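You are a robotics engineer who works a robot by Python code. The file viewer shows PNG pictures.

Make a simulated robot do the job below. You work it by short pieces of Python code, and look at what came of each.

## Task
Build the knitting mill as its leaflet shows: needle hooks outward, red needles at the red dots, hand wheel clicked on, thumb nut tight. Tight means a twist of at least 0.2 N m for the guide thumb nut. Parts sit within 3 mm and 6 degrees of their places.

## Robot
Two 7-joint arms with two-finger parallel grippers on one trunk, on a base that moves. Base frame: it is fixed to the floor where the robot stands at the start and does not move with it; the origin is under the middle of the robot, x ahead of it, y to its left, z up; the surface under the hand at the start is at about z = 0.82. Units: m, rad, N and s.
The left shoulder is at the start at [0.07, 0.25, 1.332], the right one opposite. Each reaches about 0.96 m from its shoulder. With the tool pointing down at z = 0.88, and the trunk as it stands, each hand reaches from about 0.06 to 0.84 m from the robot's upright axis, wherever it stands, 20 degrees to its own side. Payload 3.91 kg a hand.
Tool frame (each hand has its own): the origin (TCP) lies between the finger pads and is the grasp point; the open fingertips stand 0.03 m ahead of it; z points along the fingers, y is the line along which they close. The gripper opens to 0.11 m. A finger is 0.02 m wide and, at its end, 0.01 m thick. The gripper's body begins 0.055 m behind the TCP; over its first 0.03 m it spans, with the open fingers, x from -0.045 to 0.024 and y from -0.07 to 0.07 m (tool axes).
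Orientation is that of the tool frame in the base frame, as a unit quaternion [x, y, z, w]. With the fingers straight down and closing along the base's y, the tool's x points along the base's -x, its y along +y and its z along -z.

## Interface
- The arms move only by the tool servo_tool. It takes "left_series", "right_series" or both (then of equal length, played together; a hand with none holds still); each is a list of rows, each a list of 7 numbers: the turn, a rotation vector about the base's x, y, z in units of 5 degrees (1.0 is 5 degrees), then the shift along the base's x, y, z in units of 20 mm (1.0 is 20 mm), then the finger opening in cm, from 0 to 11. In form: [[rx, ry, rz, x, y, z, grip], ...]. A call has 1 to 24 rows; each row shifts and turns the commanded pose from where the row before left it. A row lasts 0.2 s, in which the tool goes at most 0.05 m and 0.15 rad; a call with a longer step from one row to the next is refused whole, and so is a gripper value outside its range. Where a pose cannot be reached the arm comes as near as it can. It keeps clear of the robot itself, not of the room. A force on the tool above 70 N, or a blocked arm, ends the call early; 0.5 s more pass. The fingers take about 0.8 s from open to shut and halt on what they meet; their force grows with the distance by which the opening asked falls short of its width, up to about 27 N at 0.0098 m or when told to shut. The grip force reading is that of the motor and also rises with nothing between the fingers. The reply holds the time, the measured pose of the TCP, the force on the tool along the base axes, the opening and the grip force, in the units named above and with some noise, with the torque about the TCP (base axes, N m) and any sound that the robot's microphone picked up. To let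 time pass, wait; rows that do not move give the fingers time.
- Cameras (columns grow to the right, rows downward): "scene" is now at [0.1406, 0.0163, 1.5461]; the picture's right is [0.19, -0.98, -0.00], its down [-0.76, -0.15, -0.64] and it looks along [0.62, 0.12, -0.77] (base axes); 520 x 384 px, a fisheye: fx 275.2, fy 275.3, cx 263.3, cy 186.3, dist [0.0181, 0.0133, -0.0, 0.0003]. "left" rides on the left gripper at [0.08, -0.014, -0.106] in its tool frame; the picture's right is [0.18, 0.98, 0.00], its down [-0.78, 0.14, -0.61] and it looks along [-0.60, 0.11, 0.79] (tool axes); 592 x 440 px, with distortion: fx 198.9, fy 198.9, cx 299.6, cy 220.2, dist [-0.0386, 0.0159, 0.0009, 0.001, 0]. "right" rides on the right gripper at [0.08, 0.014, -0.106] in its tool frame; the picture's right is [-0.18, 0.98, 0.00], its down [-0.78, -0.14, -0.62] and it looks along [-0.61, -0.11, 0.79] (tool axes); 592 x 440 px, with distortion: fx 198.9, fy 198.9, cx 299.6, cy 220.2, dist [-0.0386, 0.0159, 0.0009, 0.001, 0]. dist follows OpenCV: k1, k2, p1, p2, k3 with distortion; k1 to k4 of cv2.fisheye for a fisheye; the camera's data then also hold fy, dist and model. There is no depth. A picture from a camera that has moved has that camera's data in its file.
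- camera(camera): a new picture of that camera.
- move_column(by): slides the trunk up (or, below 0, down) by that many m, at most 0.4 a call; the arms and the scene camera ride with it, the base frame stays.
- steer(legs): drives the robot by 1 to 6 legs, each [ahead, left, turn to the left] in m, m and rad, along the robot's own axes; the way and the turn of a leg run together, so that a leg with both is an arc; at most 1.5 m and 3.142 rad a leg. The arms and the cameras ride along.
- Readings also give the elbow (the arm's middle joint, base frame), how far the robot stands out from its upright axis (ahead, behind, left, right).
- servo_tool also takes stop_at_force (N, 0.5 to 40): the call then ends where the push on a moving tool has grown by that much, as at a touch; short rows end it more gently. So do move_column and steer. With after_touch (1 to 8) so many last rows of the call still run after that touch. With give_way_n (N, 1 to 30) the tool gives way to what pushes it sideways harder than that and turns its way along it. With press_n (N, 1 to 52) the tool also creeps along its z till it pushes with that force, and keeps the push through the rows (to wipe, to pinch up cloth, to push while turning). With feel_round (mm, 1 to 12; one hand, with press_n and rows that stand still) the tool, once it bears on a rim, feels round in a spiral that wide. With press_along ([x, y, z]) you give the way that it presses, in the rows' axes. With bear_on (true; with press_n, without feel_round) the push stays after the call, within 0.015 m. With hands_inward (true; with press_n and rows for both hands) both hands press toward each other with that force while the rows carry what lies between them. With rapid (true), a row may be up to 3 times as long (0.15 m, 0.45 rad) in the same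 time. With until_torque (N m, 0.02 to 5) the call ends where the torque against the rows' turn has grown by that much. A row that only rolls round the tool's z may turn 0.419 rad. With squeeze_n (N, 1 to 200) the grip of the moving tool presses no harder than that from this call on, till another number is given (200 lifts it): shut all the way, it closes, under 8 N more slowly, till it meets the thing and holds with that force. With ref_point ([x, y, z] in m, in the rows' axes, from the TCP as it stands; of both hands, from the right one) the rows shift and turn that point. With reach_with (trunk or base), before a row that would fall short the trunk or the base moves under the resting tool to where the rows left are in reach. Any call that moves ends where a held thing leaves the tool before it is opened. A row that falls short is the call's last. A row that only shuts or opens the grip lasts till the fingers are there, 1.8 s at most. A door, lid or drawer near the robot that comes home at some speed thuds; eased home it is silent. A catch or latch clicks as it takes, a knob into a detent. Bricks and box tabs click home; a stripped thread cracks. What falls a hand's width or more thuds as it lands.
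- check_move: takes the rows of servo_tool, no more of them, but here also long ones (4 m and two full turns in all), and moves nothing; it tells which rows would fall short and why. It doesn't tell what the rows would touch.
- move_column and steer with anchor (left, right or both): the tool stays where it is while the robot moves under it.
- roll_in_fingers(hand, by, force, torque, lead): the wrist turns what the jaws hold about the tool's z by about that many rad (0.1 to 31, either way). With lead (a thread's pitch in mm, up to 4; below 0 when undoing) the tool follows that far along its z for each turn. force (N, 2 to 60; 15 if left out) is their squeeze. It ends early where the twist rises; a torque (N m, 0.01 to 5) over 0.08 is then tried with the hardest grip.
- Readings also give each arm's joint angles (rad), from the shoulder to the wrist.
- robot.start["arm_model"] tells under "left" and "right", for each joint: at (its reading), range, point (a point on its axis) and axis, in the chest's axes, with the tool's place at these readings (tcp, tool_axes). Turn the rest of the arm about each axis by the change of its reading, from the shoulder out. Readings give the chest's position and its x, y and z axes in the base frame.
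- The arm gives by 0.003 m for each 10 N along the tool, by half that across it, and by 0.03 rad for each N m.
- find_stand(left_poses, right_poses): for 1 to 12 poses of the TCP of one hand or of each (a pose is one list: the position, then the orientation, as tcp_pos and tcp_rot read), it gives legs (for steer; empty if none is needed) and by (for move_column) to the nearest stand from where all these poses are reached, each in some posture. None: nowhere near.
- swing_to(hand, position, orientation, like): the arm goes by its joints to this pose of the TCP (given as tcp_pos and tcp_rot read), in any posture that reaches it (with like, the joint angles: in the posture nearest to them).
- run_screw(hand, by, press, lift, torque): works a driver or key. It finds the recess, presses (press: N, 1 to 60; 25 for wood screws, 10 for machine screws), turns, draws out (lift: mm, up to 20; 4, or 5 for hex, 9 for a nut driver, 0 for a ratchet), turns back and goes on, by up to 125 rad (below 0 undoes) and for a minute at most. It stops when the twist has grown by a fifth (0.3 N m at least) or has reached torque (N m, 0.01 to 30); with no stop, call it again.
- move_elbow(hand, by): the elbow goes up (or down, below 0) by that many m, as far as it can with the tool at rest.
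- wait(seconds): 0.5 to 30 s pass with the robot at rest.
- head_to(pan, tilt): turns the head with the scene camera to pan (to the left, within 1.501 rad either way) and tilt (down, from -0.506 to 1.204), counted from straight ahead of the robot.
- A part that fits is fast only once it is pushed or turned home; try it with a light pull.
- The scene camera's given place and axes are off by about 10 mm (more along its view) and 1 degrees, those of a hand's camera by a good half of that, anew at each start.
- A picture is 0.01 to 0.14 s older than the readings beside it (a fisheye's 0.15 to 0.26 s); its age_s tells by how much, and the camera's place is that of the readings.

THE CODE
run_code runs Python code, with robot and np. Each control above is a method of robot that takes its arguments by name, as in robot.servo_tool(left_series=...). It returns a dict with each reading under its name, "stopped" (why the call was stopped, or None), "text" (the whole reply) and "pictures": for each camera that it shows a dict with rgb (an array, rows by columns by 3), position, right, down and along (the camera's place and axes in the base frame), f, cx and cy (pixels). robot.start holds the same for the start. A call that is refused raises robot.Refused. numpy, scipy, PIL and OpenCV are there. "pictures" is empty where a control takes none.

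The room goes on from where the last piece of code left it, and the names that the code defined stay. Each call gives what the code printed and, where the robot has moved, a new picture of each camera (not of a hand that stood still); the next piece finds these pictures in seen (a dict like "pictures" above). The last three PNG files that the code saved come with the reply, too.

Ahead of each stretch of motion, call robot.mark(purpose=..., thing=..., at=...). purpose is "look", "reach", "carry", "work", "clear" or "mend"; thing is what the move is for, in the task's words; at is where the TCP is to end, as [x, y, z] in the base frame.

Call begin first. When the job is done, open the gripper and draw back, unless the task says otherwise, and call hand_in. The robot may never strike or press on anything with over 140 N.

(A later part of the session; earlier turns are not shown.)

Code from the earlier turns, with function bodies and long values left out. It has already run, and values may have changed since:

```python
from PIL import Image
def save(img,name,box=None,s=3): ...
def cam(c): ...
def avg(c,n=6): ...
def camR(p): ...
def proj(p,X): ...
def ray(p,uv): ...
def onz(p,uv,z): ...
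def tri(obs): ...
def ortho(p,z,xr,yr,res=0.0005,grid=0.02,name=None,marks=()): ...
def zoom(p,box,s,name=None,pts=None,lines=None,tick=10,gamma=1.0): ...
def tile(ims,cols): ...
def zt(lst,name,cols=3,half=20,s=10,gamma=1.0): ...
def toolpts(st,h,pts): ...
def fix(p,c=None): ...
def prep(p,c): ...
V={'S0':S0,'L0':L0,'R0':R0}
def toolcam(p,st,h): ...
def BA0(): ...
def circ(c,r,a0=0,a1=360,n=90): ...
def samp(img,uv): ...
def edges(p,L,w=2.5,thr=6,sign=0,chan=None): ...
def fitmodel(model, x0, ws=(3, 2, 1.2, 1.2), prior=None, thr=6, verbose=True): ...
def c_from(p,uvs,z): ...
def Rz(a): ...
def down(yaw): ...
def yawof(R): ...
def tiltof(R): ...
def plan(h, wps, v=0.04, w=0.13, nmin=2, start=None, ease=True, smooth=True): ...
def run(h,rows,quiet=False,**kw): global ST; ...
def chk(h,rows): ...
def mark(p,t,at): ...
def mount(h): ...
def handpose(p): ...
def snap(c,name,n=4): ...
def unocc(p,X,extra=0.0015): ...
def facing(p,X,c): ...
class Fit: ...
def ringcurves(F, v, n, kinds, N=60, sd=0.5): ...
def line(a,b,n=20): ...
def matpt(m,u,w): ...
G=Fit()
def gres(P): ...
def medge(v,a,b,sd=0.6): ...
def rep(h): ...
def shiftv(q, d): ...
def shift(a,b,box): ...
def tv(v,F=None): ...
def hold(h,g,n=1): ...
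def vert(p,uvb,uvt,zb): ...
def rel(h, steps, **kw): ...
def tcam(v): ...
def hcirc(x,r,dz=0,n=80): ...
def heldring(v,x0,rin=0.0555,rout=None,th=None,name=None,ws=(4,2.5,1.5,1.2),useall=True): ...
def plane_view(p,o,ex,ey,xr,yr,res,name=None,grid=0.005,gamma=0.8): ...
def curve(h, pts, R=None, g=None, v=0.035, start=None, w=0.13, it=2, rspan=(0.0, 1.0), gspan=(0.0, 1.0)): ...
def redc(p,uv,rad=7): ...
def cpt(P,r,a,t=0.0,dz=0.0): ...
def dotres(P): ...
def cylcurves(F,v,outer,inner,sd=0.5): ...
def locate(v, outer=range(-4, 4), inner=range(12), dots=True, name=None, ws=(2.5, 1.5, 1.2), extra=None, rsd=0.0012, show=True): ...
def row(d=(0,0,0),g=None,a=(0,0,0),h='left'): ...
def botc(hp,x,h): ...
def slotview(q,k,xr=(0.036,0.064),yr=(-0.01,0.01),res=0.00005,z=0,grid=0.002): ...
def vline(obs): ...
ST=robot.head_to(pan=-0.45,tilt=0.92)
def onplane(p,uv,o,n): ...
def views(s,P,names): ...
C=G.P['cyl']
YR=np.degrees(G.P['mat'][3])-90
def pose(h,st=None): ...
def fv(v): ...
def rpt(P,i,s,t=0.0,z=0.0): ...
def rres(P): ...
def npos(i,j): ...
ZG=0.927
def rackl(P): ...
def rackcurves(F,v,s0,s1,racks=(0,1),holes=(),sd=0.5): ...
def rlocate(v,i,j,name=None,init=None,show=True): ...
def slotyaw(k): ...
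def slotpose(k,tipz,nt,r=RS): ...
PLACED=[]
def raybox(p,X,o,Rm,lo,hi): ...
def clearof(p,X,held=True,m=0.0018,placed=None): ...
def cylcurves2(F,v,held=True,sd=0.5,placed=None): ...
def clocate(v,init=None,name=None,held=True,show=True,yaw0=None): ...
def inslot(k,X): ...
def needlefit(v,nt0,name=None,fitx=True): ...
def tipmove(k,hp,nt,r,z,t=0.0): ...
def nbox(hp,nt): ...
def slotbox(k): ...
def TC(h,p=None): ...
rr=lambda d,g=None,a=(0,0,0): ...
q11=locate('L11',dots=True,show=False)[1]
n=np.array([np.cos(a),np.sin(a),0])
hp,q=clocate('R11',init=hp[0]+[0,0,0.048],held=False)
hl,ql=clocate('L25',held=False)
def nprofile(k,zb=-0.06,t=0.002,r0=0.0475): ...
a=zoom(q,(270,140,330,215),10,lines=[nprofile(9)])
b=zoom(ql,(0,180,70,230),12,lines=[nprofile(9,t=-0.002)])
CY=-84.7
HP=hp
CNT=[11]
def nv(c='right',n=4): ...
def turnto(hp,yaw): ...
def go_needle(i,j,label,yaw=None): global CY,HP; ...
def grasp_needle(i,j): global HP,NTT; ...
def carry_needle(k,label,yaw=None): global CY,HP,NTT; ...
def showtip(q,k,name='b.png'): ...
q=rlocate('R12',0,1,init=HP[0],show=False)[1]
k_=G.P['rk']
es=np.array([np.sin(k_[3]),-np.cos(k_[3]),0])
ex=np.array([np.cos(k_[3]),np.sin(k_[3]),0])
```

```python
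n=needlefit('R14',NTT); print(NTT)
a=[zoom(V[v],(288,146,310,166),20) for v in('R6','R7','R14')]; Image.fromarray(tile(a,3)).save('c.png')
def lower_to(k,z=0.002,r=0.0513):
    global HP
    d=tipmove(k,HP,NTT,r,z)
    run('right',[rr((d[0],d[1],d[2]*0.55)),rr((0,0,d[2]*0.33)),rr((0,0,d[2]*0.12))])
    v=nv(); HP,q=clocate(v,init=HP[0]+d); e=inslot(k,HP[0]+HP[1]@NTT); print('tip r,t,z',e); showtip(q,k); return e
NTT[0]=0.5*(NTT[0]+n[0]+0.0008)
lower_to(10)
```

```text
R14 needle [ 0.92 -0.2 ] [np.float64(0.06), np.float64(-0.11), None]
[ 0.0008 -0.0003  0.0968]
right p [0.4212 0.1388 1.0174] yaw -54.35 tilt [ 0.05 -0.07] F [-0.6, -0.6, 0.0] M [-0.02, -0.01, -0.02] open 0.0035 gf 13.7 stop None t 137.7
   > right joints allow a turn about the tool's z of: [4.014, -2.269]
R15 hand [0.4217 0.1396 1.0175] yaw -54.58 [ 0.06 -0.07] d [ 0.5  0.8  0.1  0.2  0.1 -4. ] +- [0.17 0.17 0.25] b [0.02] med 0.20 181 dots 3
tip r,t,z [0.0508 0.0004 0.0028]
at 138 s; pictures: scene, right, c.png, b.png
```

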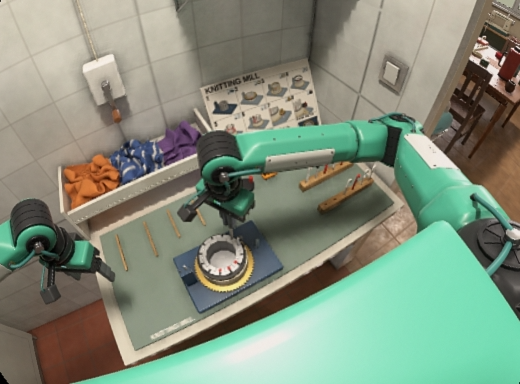

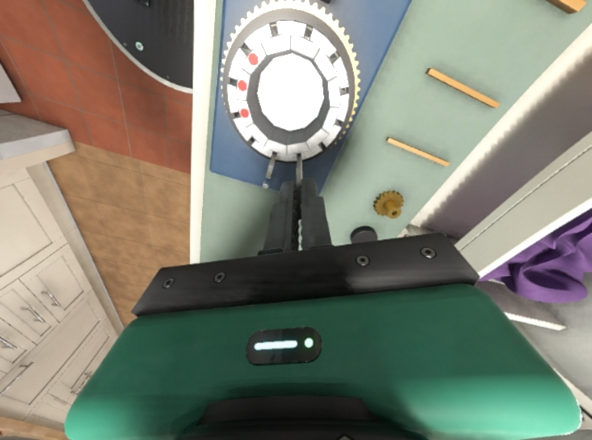

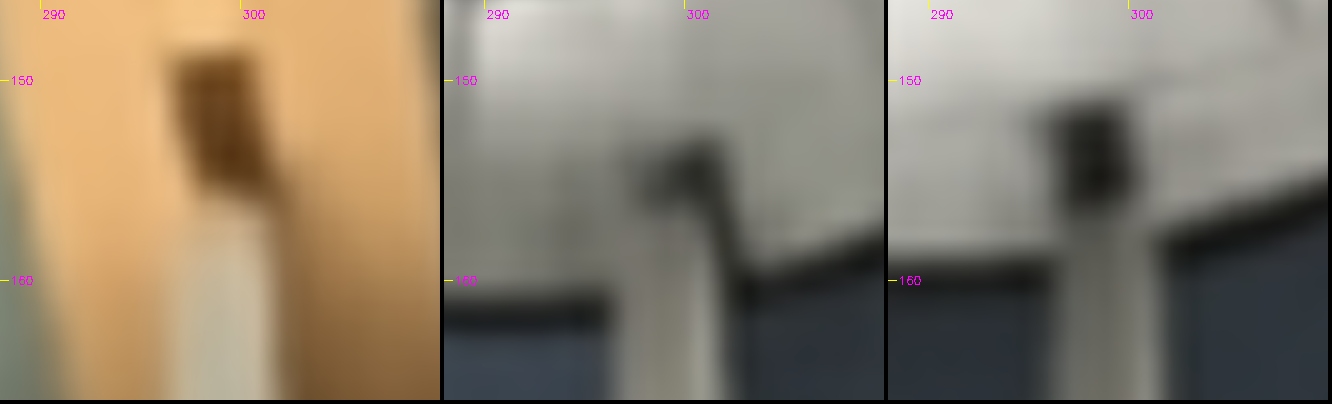

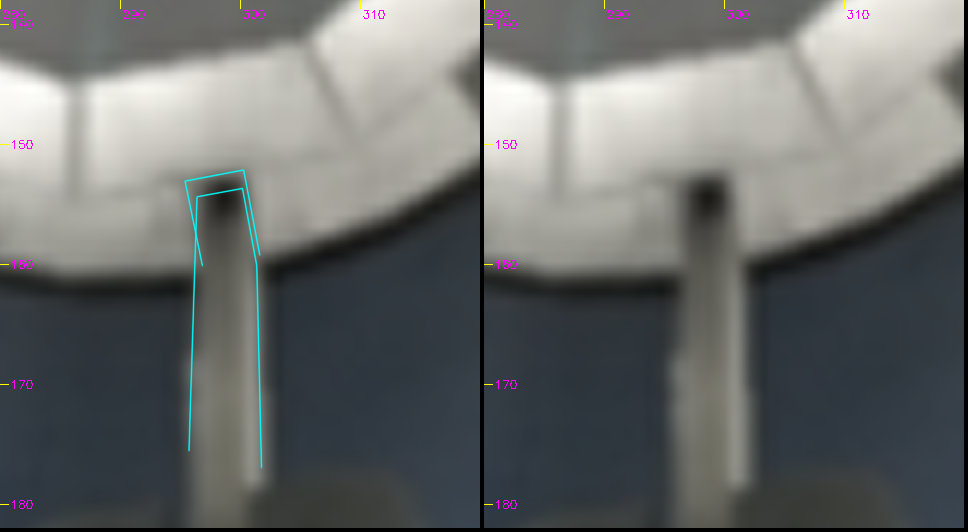

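```python
NTT[0]=0.0002
def insert(k,r1=0.0515,r2=0.0508):
    global HP
    e=inslot(k,HP[0]+HP[1]@NTT); d=tipmove(k,HP,NTT,r1,e[2]); d2=tipmove(k,HP,NTT,r2,e[2])-d
    rows=[rr((d[0],d[1],-0.0005)),rr((0,0,-(e[2]-0.0005)*0.5)),rr((0,0,-(e[2]-0.0005)*0.5-0.001)),rr((0,0,-0.003)),rr((d2[0],d2[1],-0.004)),rr((0,0,-0.004)),rr((0,0,-0.004))]+[rr((0,0,-0.005))]*7+[rr((0,0,-0.003)),rr((0,0,-0.0025)),rr((0,0,-0.002))]
    z0=pose('right')[0][2]
    run('right',rows,stop_at_force=3)
    v=nv(); HP,q=clocate(v,init=np.r_[(HP[0]+d+d2)[:2],HP[0][2]+pose('right')[0][2]-z0]); e=inslot(k,HP[0]+HP[1]@NTT); print('tip r,t,z',e); return e
def release(k,label):
    global HP
    mark('clear',label,HP[0]+[0,0,0.05])
    run('right',[rr((0,0,0),1.2),rr((0,0,0.008),1.2),rr((0,0,0.02),1.2),rr((0,0,0.02),1.2)],quiet=True)
    PLACED.append(k); v=nv(); HP,q=clocate(v,init=HP[0]+[0,0,0.048],held=False)
    zoom(q,(200,0,390,215),4,'c.png',lines=[nprofile(k,-0.058,r0=0.048)])
e=insert(10)
if e[2]<-0.055: release(10,'white needle 2')
```

```text
right p [0.419  0.1391 0.9568] yaw -54.44 tilt [-0.   -0.09] F [-0.2, 0.4, -0.9] M [-0.01, -0.01, -0.02] open 0.0035 gf 13.4 stop stopped in row 17 (right hand): the force on the tool changed by as much as was asked; the commanded pose now lies on the row's line, as far along as the tool got t 141.9
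   > right joints allow a turn about the tool's z of: [4.189, -2.269]
   > stopped in row 17 (right hand): the force on the tool changed by as much as was asked; the commanded pose now lies on the row's line, as far along as the tool got
R16 hand [0.4207 0.1397 0.9571] yaw -54.55 [ 0.01 -0.08] d [ 1.7  0.6  0.3  0.3  0.2 -1.9] +- [0.09 0.08 0.15] b [-0.03] med 0.21 168 dots 3
tip r,t,z [ 0.0512 -0.0005 -0.0576]
R17 hand [0.4203 0.139  1.0049] yaw -54.57 [ 0.02 -0.05] d [ 1.3 -0.2  2.1  0.3  0.1 -0.8] +- [0.15 0.15 0.22] b [-0.02] med 0.21 181 dots 3
at 143 s; pictures: scene, right, c.png
```

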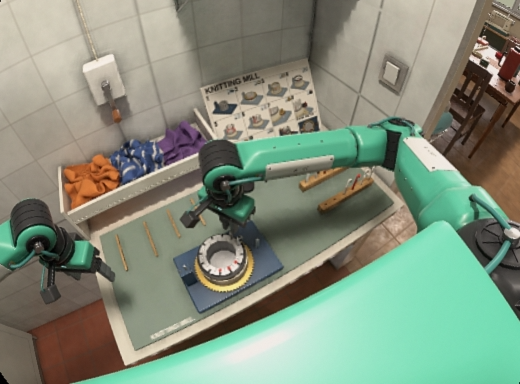

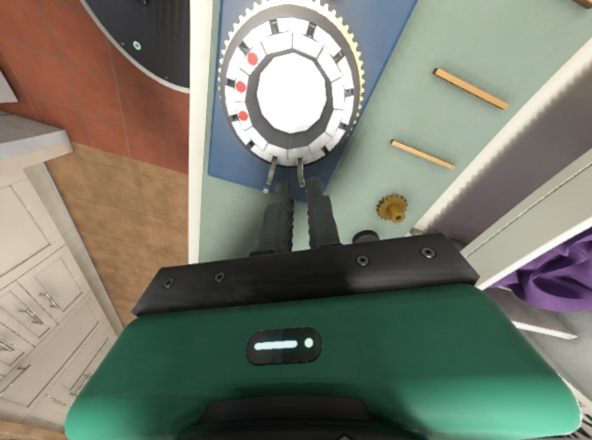

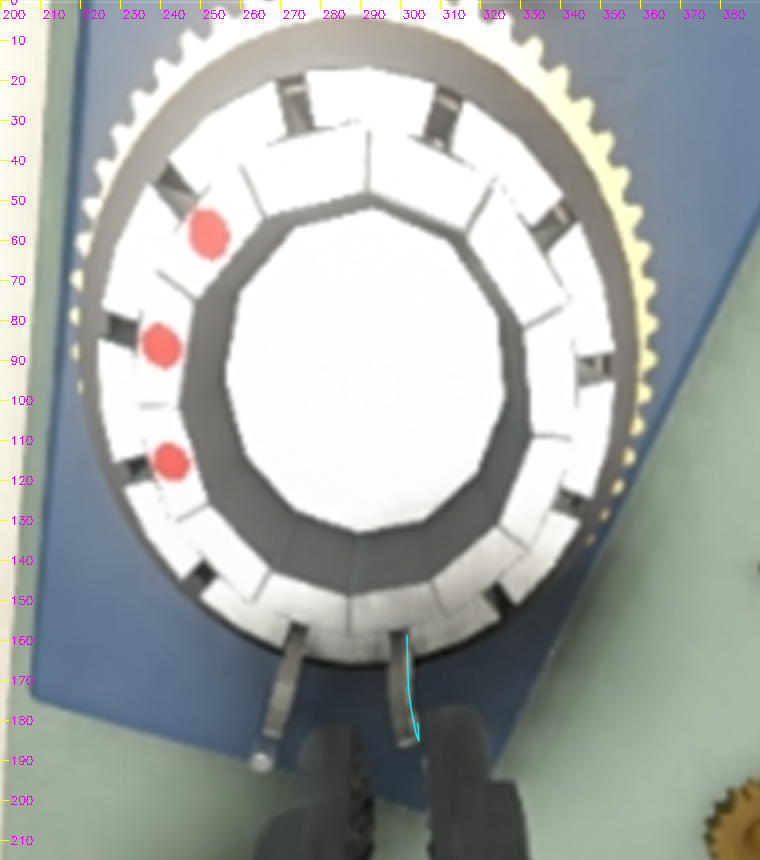

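```python
EMPTY=[(0,0),(0,1)]
def rlocate(v,i,j,name=None,init=None,show=True):
    global RQ
    F=Fit(); F.add('rk',G.P['rk']); F.fixed.add('rk')
    F.add('d_'+v,np.zeros(6),[.004]*3+[.0012,.0012,.003])
    if init is not None: F.P['d_'+v][:3]=init-handpose(fv(v))[0]
    s=0.0189+0.0378*j
    rackcurves(F,v,s-0.105,s+0.07)
    for a in(0,1):
        for b in range(max(0,j-2),min(6,j+1)):
            for sg in((-1,1) if (a,b) in EMPTY else (-1,)):
                if (a,b)==(i,j): continue
                F.cv.append(dict(v=v,n='h',sd=0.4 if (a,b) in EMPTY else 1.0,thr=8,sign=sg,f=lambda P,a=a,b=b,sg=sg:np.array([rpt(P,a,0.0189+0.0378*b+sg*0.004,t) for t in np.linspace(-.001,.001,3)])))
    F.solve(ws=(3,2,1.2),show=False); q=F.views(F.P,[v])[v]; hp=handpose(q)
    nh=sum(e[2].sum() for c,e in zip(F.cv,F.E) if c['n'] in('h','e0','e1'))
    RQ=dict(med=np.median(abs(F.sol.fun)),n=len(F.sol.fun),nh=nh,off=np.linalg.norm(hp[0]-init) if init is not None else 0)
    if show: print(v,'hand',hp[0],'yaw %.2f'%yawof(hp[1]),np.round(tiltof(hp[1])[:2],2),'d mm',np.round(F.P['d_'+v]*1000,1),'+-',np.round(F.sd['d_'+v][:3]*1000,2),{a:round(float(b),4) for a,b in RQ.items()})
    if name: F.draw(v,(140,20,480,270),3,name)
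    return hp,q
def okrack(): return RQ['med']<0.4 and RQ['n']>50 and RQ['nh']>=5 and RQ['off']<0.004
def cycle(i,j,k,label,skipgo=False):
    if not skipgo:
        go_needle(i,j,label)
        if not okrack() or ST['stopped']: return print('CHECK rack')
    grasp_needle(i,j)
    if not(0.0025<ST['right_opening']<0.0048) or not okrack(): return print('CHECK grip')
    EMPTY.append((i,j))
    carry_needle(k,label)
    e=inslot(k,HP[0]+HP[1]@NTT)
    if ST['stopped'] or abs(e[1])>0.004 or abs(e[0]-0.0513)>0.004 or not(0.0025<ST['right_opening']<0.0048): return print('CHECK hover')
    return finish(k,label)
def finish(k,label):
    lower_to(k)
    e=insert(k)
    if e[2]<-0.055: release(k,label); return True
    print('CHECK insert')
go_needle(0,2,'white needle 3')
```

```text
right p [ 0.443  -0.2391  0.9708] yaw -84.09 tilt [0.24 0.06] F [-0.5, 0.4, 0.1] M [-0.01, -0.01, -0.02] open 0.0177 gf 0.1 stop None t 146.9
   > right joints allow a turn about the tool's z of: [4.189, -1.745]
elbow [0.1196, -0.3904, 1.276] 12
R18 hand [ 0.4447 -0.2389  0.9709] yaw -84.13 [0.24 0.07] d mm [ 1.6  0.2  0.1 -0.2  0.  -0.8] +- [0.16 0.16 0.22] {'med': 0.2742, 'n': 181.0, 'nh': 37.0, 'off': 0.0015}
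at 147 s; pictures: scene, right, a.png
```

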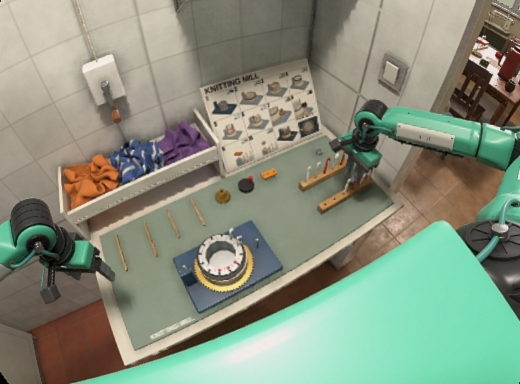

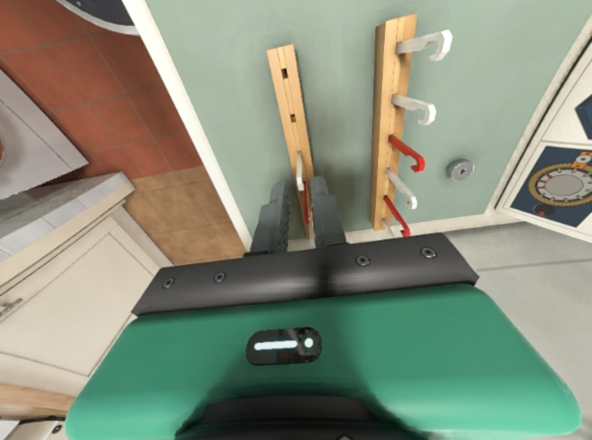

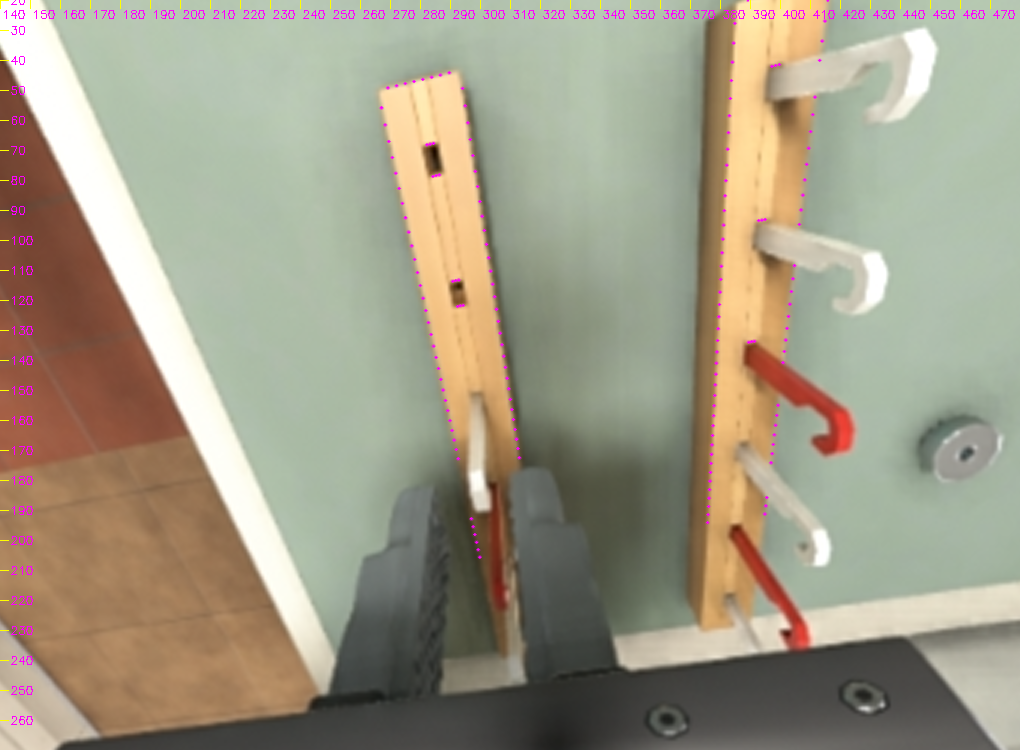

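```python
cycle(0,2,11,'white needle 3',skipgo=True)
```

```text
right p [ 0.442  -0.2398  0.9275] yaw -84.12 tilt [-0.15 -0.03] F [-1.9, -0.2, 0.7] M [-0.01, 0.06, 0.0] open 0.0037 gf 14.3 stop None t 149.9
   > right joints allow a turn about the tool's z of: [4.189, -1.745]
R19 hand [ 0.4448 -0.2396  0.9278] yaw -84.06 [-0.16 -0.04] d mm [ 2.8  0.3  0.2 -0.1 -0.1  1.2] +- [0.12 0.11 0.18] {'med': 0.225, 'n': 157.0, 'nh': 30.0, 'off': 0.0009}
foot in tool [-0.     -0.0006  0.0975]
right p [0.4377 0.1594 1.0247] yaw -24.11 tilt [0.4  0.13] F [0.0, 0.8, -0.5] M [0.0, -0.03, 0.0] open 0.0038 gf 14.1 stop None t 154.6
   > right joints allow a turn about the tool's z of: [4.363, -1.745]
R20 hand [0.4382 0.1589 1.0256] yaw -24.25 [0.41 0.14] d [ 0.4 -0.5  0.9  0.1  0.1 -2.4] +- [0.18 0.19 0.26] b [0.06] med 0.20 175 dots 3
tip r,t,z [ 0.0517 -0.001   0.0103]
right p [0.4373 0.1605 1.0173] yaw -24.11 tilt [0.3 0.1] F [0.6, 0.3, -0.5] M [0.01, -0.03, 0.0] open 0.0038 gf 13.7 stop None t 155.4
   > right joints allow a turn about the tool's z of: [4.538, -1.745]
R21 hand [0.4379 0.1599 1.0178] yaw -24.26 [0.31 0.1 ] d [ 0.6 -0.6  0.6  0.1  0.1 -2.6] +- [0.16 0.18 0.24] b [0.09] med 0.20 175 dots 3
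tip r,t,z [ 0.0511 -0.0003  0.0025]
right p [0.4353 0.1603 0.9573] yaw -24.17 tilt [0.37 0.01] F [0.0, 0.2, -1.3] M [0.02, 0.03, 0.01] open 0.0038 gf 14.1 stop stopped in row 17 (right hand): the force on the tool changed by as much as was asked; the commanded pose now lies on the row's line, as far along as the tool got t 159.6
   > right joints allow a turn about the tool's z of: [4.712, -1.745]
   > stopped in row 17 (right hand): the force on the tool changed by as much as was asked; the commanded pose now lies on the row's line, as far along as the tool got
R22 hand [0.4372 0.1601 0.9582] yaw -24.24 [0.38 0.05] d [ 1.9 -0.1  0.9  0.2  0.5 -1.2] +- [0.08 0.09 0.16] b [-0.02] med 0.21 167 dots 3
tip r,t,z [ 0.0504 -0.0002 -0.0571]
R23 hand [0.4371 0.1599 1.0059] yaw -24.23 [0.34 0.24] d [ 1.  -0.4  1.1  0.1  0.1 -2.3] +- [0.15 0.16 0.22] b [0.04] med 0.20 175 dots 3
at 161 s; pictures: scene, right, b.png, c.png
```

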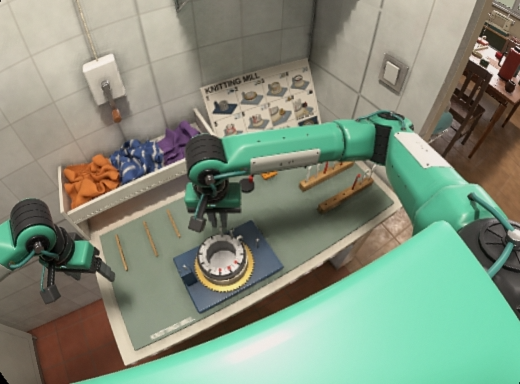

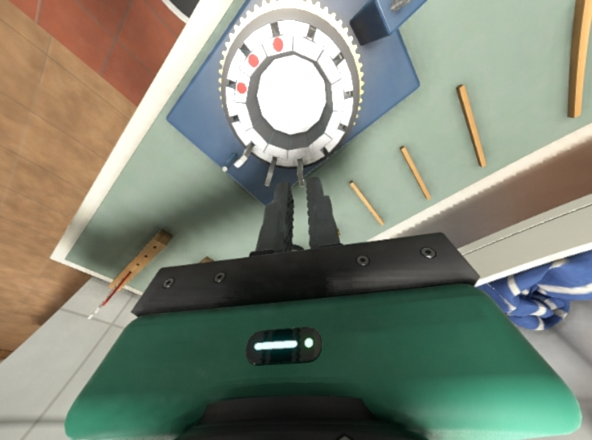

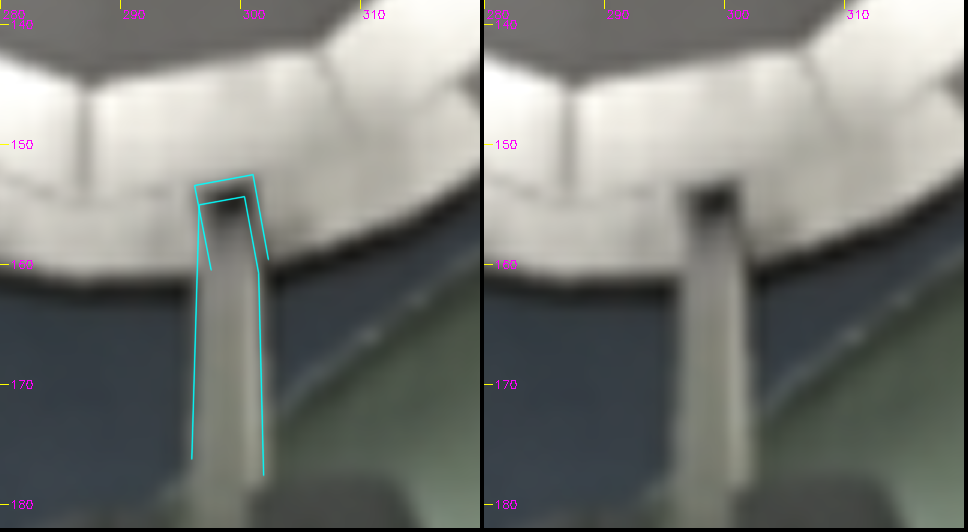

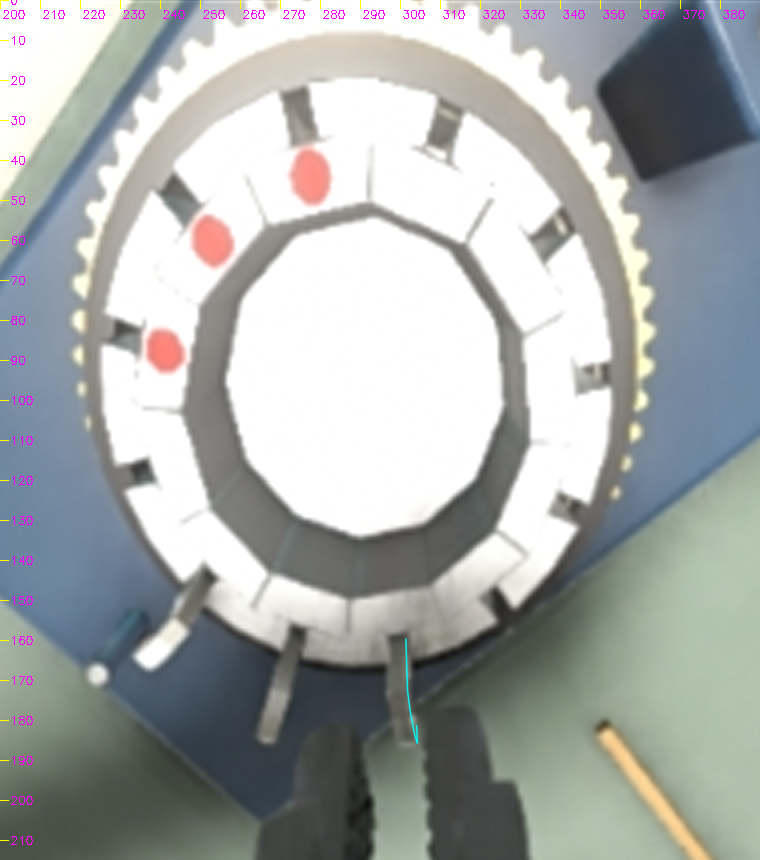

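```python
cycle(0,4,0,'white needle 4')
```

```text
right p [ 0.4502 -0.315   0.9716] yaw -84.14 tilt [-0.5   0.22] F [0.2, -0.4, 1.0] M [-0.01, 0.01, 0.02] open 0.0182 gf 0.0 stop None t 165.0
   > right joints allow a turn about the tool's z of: [4.363, -1.571]
elbow [0.1075, -0.3934, 1.2867] 15
R24 hand [ 0.4522 -0.3139  0.9712] yaw -84.14 [-0.5   0.22] d mm [ 2.   1.  -0.3 -0.   0.1  0. ] +- [0.16 0.2  0.22] {'med': 0.2588, 'n': 165.0, 'nh': 18.0, 'off': 0.0015}
right p [ 0.4512 -0.3148  0.9273] yaw -84.24 tilt [-0.53  0.19] F [-1.4, -0.8, 0.6] M [-0.06, 0.1, -0.01] open 0.0037 gf 13.7 stop None t 167.6
   > right joints allow a turn about the tool's z of: [4.363, -1.571]
R25 hand [ 0.4527 -0.3139  0.9275] yaw -84.17 [-0.5   0.19] d mm [1.5 0.9 0.2 0.4 0.  1.3] +- [0.12 0.14 0.19] {'med': 0.379, 'n': 143.0, 'nh': 18.0, 'off': 0.001}
foot in tool [-0.0003 -0.0005  0.0972]
right p [0.4412 0.1855 1.0246] yaw 5.55 tilt [0.49 0.15] F [0.7, -0.5, 0.4] M [0.0, 0.01, 0.01] open 0.0037 gf 13.3 stop None t 172.9
   > right joints allow a turn about the tool's z of: [4.887, -1.222]
R26 hand [0.4417 0.1847 1.0259] yaw 5.36 [0.5  0.17] d [ 0.6 -0.8  1.2  0.1  0.3 -3.4] +- [0.18 0.2  0.26] b [0.06] med 0.20 171 dots 3
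tip r,t,z [ 0.0507 -0.0014  0.0108]
right p [0.4415 0.1866 1.016 ] yaw 5.40 tilt [0.39 0.23] F [0.6, -0.5, -0.1] M [-0.03, -0.01, 0.03] open 0.0037 gf 13.5 stop None t 173.8
   > right joints allow a turn about the tool's z of: [4.887, -1.222]
R27 hand [0.4423 0.1864 1.0166] yaw 5.38 [0.4  0.25] d [ 0.8 -0.2  0.5  0.1  0.2 -0.2] +- [0.16 0.19 0.24] b [0.03] med 0.20 168 dots 3
tip r,t,z [0.0513 0.0001 0.0015]
right p [0.4402 0.1874 0.9578] yaw 5.76 tilt [0.16 0.43] F [1.1, -1.1, -0.5] M [0.02, -0.01, -0.02] open 0.0037 gf 13.7 stop stopped in row 17 (right hand): the force on the tool changed by as much as was asked; the commanded pose now lies on the row's line, as far along as the tool got t 177.9
   > right joints allow a turn about the tool's z of: [5.061, -1.222]
   > stopped in row 17 (right hand): the force on the tool changed by as much as was asked; the commanded pose now lies on the row's line, as far along as the tool got
R28 hand [0.4416 0.1866 0.9579] yaw 5.64 [0.17 0.47] d [ 1.4 -0.9  0.1  0.1  0.6 -2.1] +- [0.08 0.11 0.16] b [0.] med 0.21 158 dots 3
tip r,t,z [ 0.0502 -0.     -0.0571]
R29 hand [0.4418 0.1865 1.0063] yaw 5.62 [0.13 0.4 ] d [-0.4 -0.2  0.   0.1  0.3 -1.5] +- [0.15 0.17 0.23] b [0.02] med 0.20 168 dots 3
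at 179 s; pictures: scene, right, a.png, b.png, c.png
```

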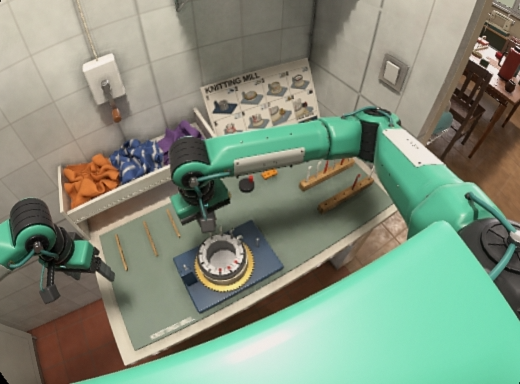

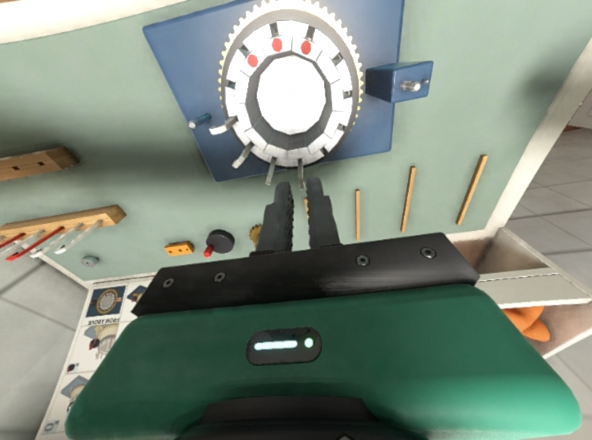

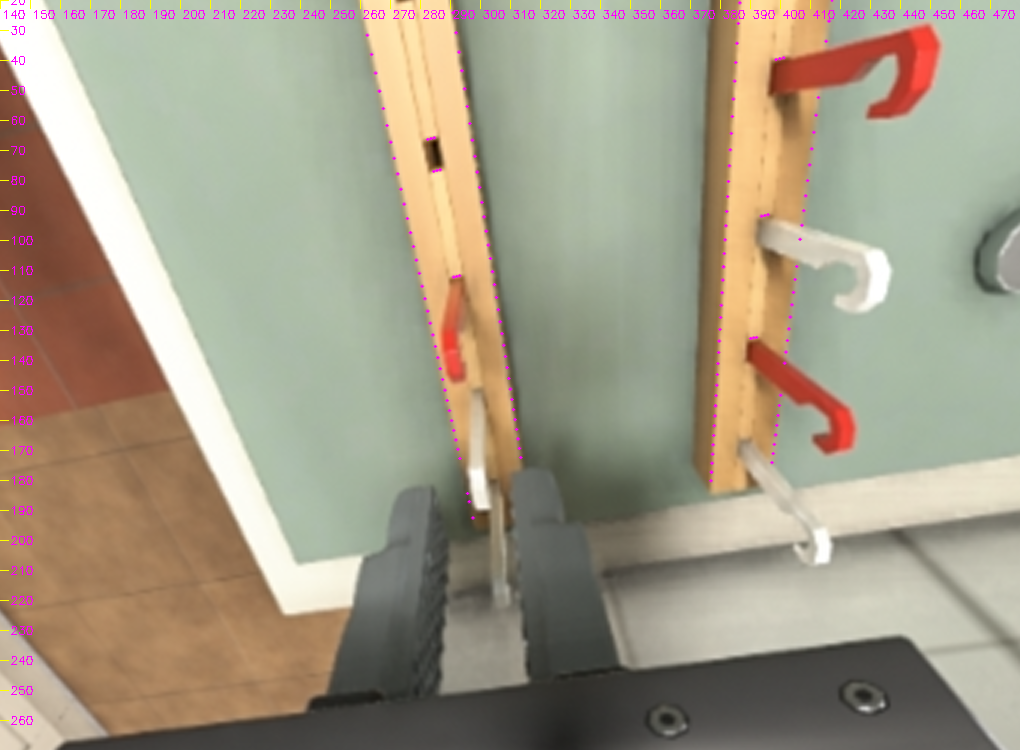

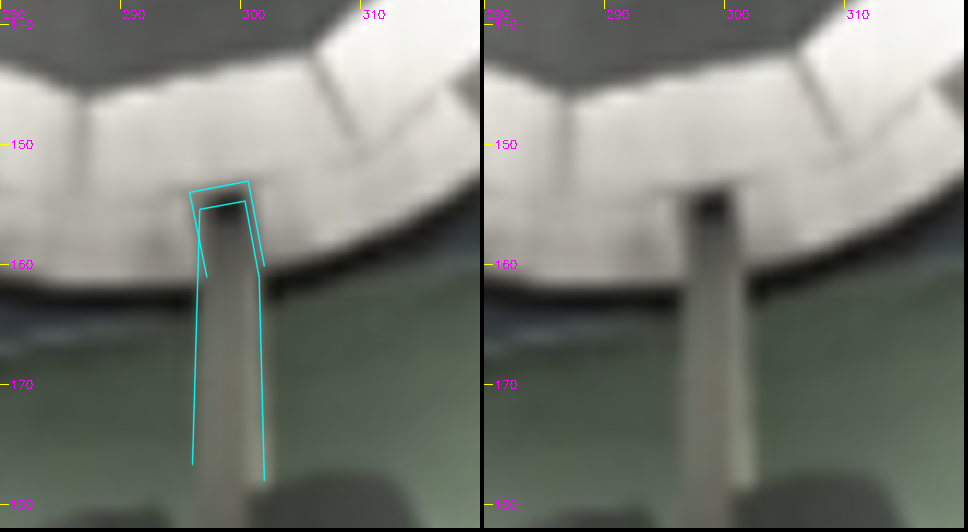

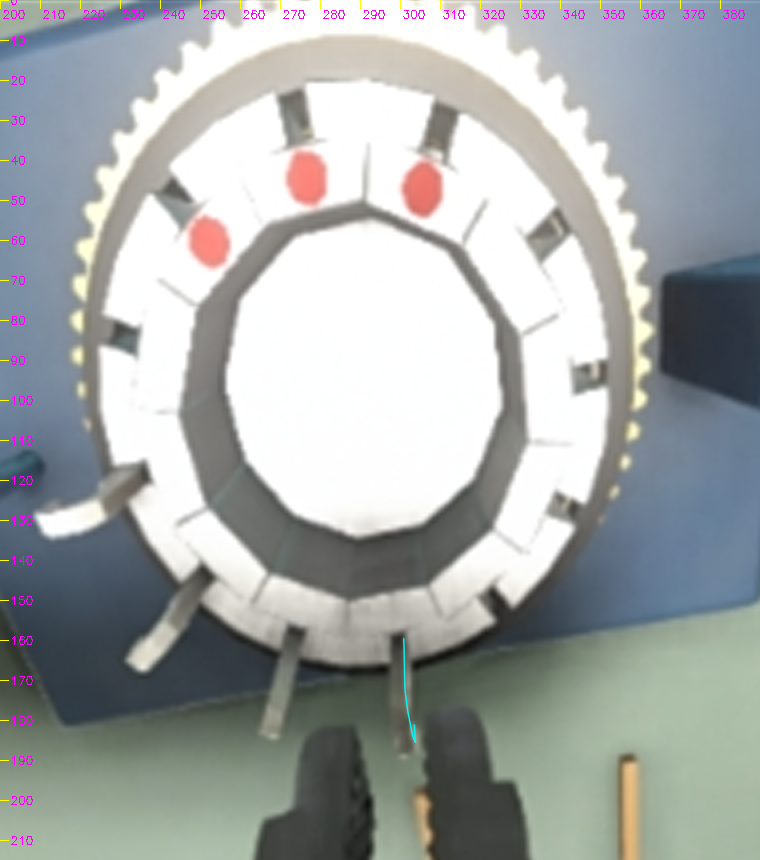

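```python
def wallclear():
    e=np.array(ST['right_elbow'][:2]); w=pose('right')[0][:2]; P=line(e,w,40); c=np.array([0.418,-0.4545]); a=np.array([np.cos(.1014),np.sin(.1014)]); n=np.array([-a[1],a[0]])
    s=(P-c)@a; t=(P-c)@n; return np.min(np.hypot(np.minimum(s,0),np.maximum(t,0)))
go_needle(0,5,'white needle 5'); print(okrack(),wallclear())
```

```text
right p [ 0.4551 -0.3512  0.9707] yaw -84.28 tilt [0.   0.19] F [0.0, 0.0, -0.5] M [0.05, -0.01, 0.0] open 0.0181 gf 0.2 stop None t 183.8
   > right joints allow a turn about the tool's z of: [4.363, -1.396]
elbow [0.1077, -0.3932, 1.2869] 16
R30 hand [ 0.4571 -0.3513  0.9712] yaw -84.23 [0.   0.19] d mm [ 2.  -0.1  0.5  0.  -0.   0.9] +- [0.17 0.21 0.24] {'med': 0.2117, 'n': 139.0, 'nh': 18.0, 'off': 0.0021}
True 0.09812290902303226
at 184 s; pictures: scene, right, a.png
```

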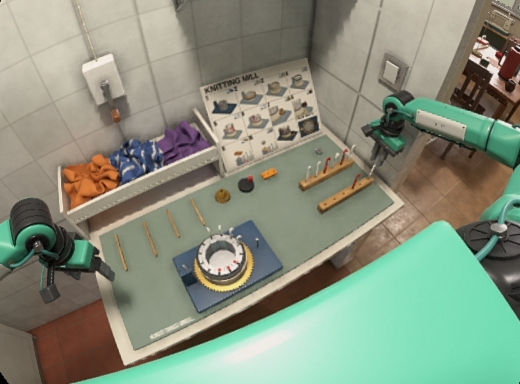

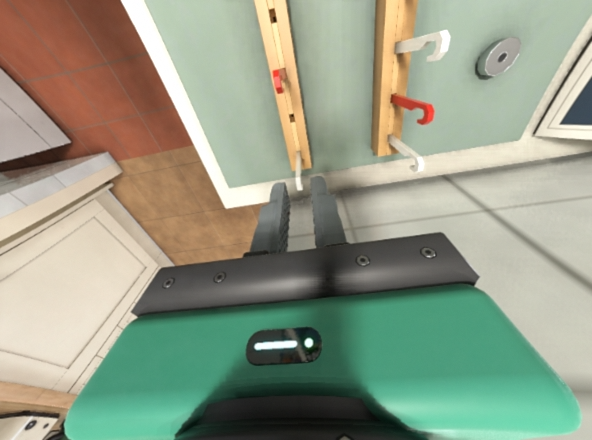

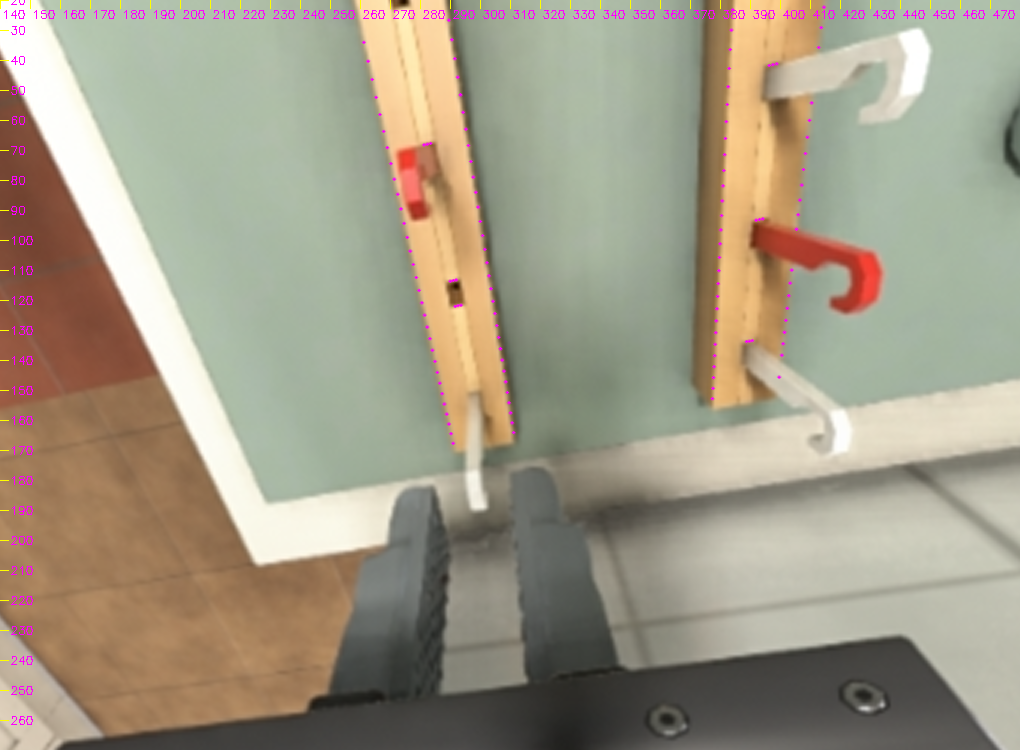

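```python
cycle(0,5,8,'white needle 5',skipgo=True)
```

```text
right p [ 0.455  -0.3539  0.9251] yaw -84.25 tilt [-0.29  0.21] F [-0.5, 0.3, 0.0] M [0.11, -0.02, 0.03] open 0.0037 gf 13.7 stop None t 186.7
   > right joints allow a turn about the tool's z of: [4.363, -1.396]
R31 hand [ 0.4557 -0.3521  0.9265] yaw -84.24 [-0.3   0.22] d mm [ 0.6  1.8  1.5 -0.   0.   0.1] +- [0.12 0.16 0.19] {'med': 0.3655, 'n': 127.0, 'nh': 18.0, 'off': 0.0009}
foot in tool [-0.0002  0.0004  0.0962]
right p [0.3677 0.1322 1.024 ] yaw -114.08 tilt [ 0.03 -0.4 ] F [0.7, -0.4, 0.9] M [0.03, 0.02, 0.02] open 0.0037 gf 14.1 stop None t 191.6
   > right joints allow a turn about the tool's z of: [2.793, -3.491]
R32 hand [0.3696 0.1324 1.0252] yaw -114.20 [ 0.04 -0.4 ] d [ 2.   0.2  1.2  0.1  0.  -2.2] +- [0.2  0.17 0.26] b [0.05] med 0.20 160 dots 3
tip r,t,z [0.0531 0.0011 0.0111]
right p [0.3675 0.1335 1.0161] yaw -114.05 tilt [ 0.04 -0.32] F [-0.2, 0.6, 0.5] M [0.0, 0.01, 0.0] open 0.0037 gf 14.1 stop None t 192.5
   > right joints allow a turn about the tool's z of: [2.793, -3.491]
R33 hand [0.3694 0.1344 1.0166] yaw -114.16 [ 0.04 -0.33] d [ 1.8  0.9  0.5  0.1 -0.  -1.9] +- [0.19 0.16 0.25] b [0.05] med 0.20 159 dots 3
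tip r,t,z [ 0.0514 -0.0001  0.0025]
right p [0.3677 0.1343 0.9564] yaw -114.06 tilt [ 0.11 -0.36] F [0.5, 0.1, -1.4] M [-0.01, -0.05, 0.01] open 0.0037 gf 13.4 stop stopped in row 17 (right hand): the force on the tool changed by as much as was asked; the commanded pose now lies on the row's line, as far along as the tool got t 196.6
   > right joints allow a turn about the tool's z of: [2.967, -3.665]
   > stopped in row 17 (right hand): the force on the tool changed by as much as was asked; the commanded pose now lies on the row's line, as far along as the tool got
R34 hand [0.3695 0.1351 0.9568] yaw -114.19 [ 0.11 -0.35] d [ 1.8  0.8  0.4 -0.   0.1 -2.2] +- [0.11 0.08 0.16] b [-0.06] med 0.28 149 dots 3
tip r,t,z [ 0.0506 -0.0002 -0.0573]
R35 hand [0.3698 0.1359 1.0051] yaw -114.15 [-0.01 -0.41] d [ 2.6  1.4  0.9  0.2  0.  -2.1] +- [0.17 0.15 0.23] b [0.03] med 0.20 156 dots 3
at 198 s; pictures: scene, right, b.png, c.png
```

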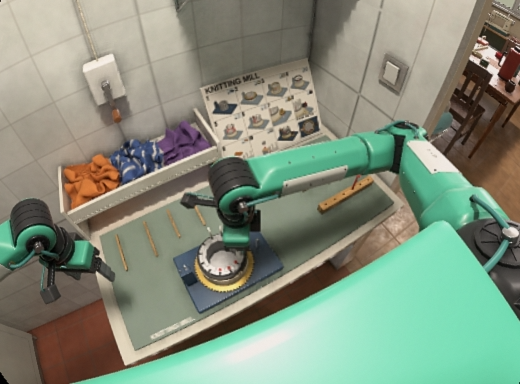

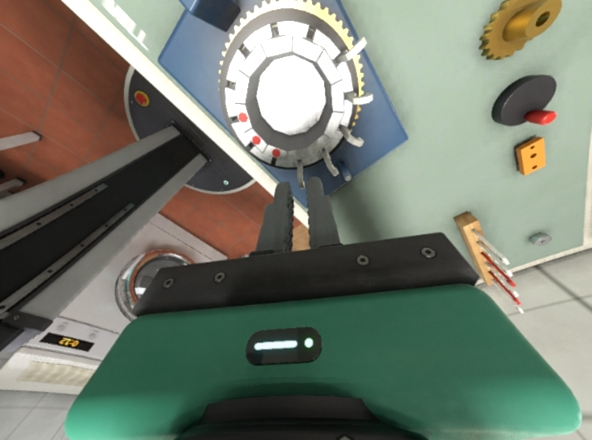

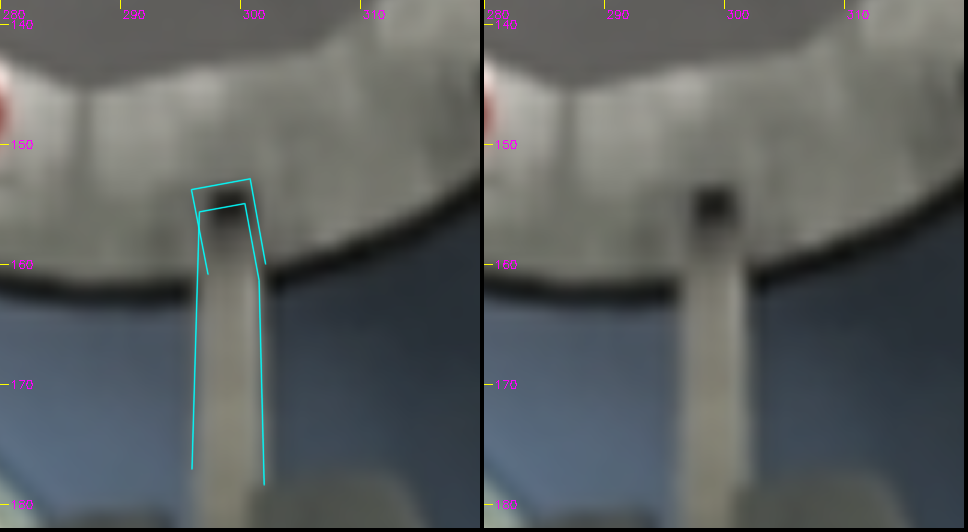

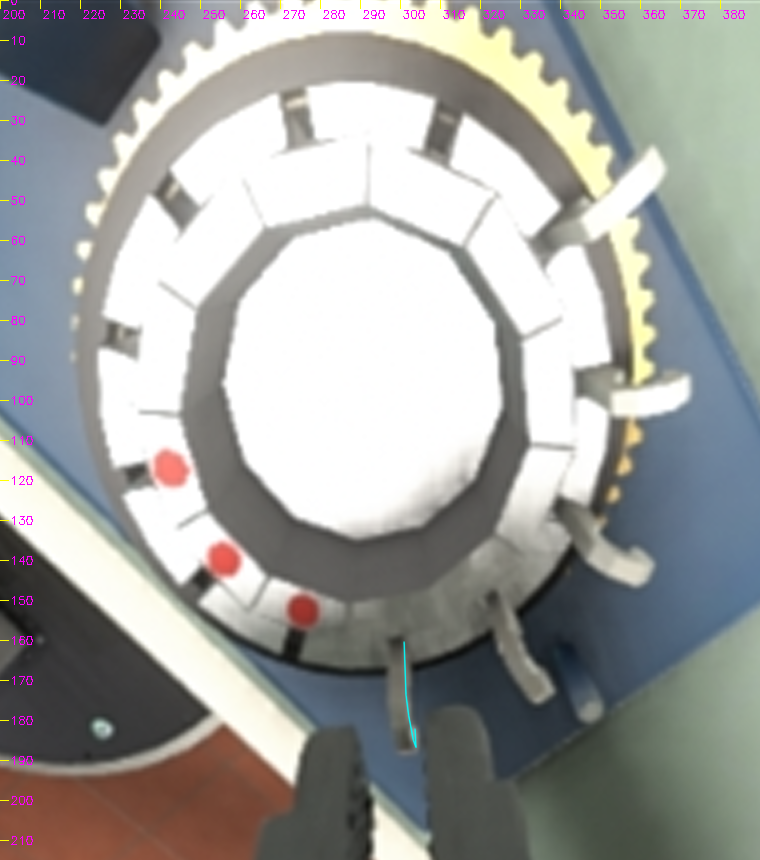

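```python
def longrows(seq):
    rows=[];p=HP[0].copy();y=CY
    for q,yy in seq:
        n=max(1,int(np.ceil(abs(yy-y)/90)))
        rows+=[rr((np.array(q)-p)/n,1.8,(0,0,(yy-y)/n))]*n; p=np.array(q);y=yy
    return rows
for k,yaw in[(2,65.9),(3,95.9),(3,-264.1),(4,-234.1)]:
    t=npos(1,0); s=cpt(G.P,0.051,30*k)
    print(k,yaw); chk('right',longrows([((t[0],t[1],1.0),YR),((s[0],s[1],1.07),yaw),((s[0],s[1],0.957),yaw)]))
t=npos(1,5); chk('right',longrows([((t[0],t[1],1.02),YR),((t[0],t[1],0.927),YR)]));
```

```text
2 65.9
every row is in reach
3 95.9
right hand would fall short: row 4, 5 (row 4: joint 7 at its end (1 is at the shoulder); short by 0.012 m and 0.087 rad; another posture of the arm reaches the last pose; with reach_with the robot looks for a place from which the rows are in reach)
3 -264.1
every row is in reach
4 -234.1
every row is in reach
every row is in reach
at 198 s; pictures: scene
```

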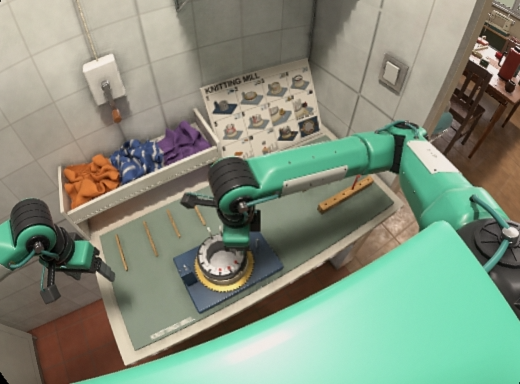

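```python
go_needle(1,5,'white needle 6'); print(okrack(),wallclear())
```

```text
right p [ 0.5525 -0.3445  0.9713] yaw -84.00 tilt [-0.09  0.22] F [0.1, 0.3, 0.5] M [0.0, 0.0, -0.04] open 0.018 gf 0.2 stop None t 202.8
   > right joints allow a turn about the tool's z of: [4.538, -1.396]
elbow [0.1941, -0.3654, 1.2575] 16
R36 hand [ 0.5548 -0.3433  0.9711] yaw -83.96 [-0.08  0.22] d mm [ 2.3  1.3 -0.1  0.2  0.1  0.6] +- [0.16 0.24 0.26] {'med': 0.2051, 'n': 150.0, 'nh': 21.0, 'off': 0.0011}
True 0.09578066721537594
at 203 s; pictures: scene, right, a.png
```

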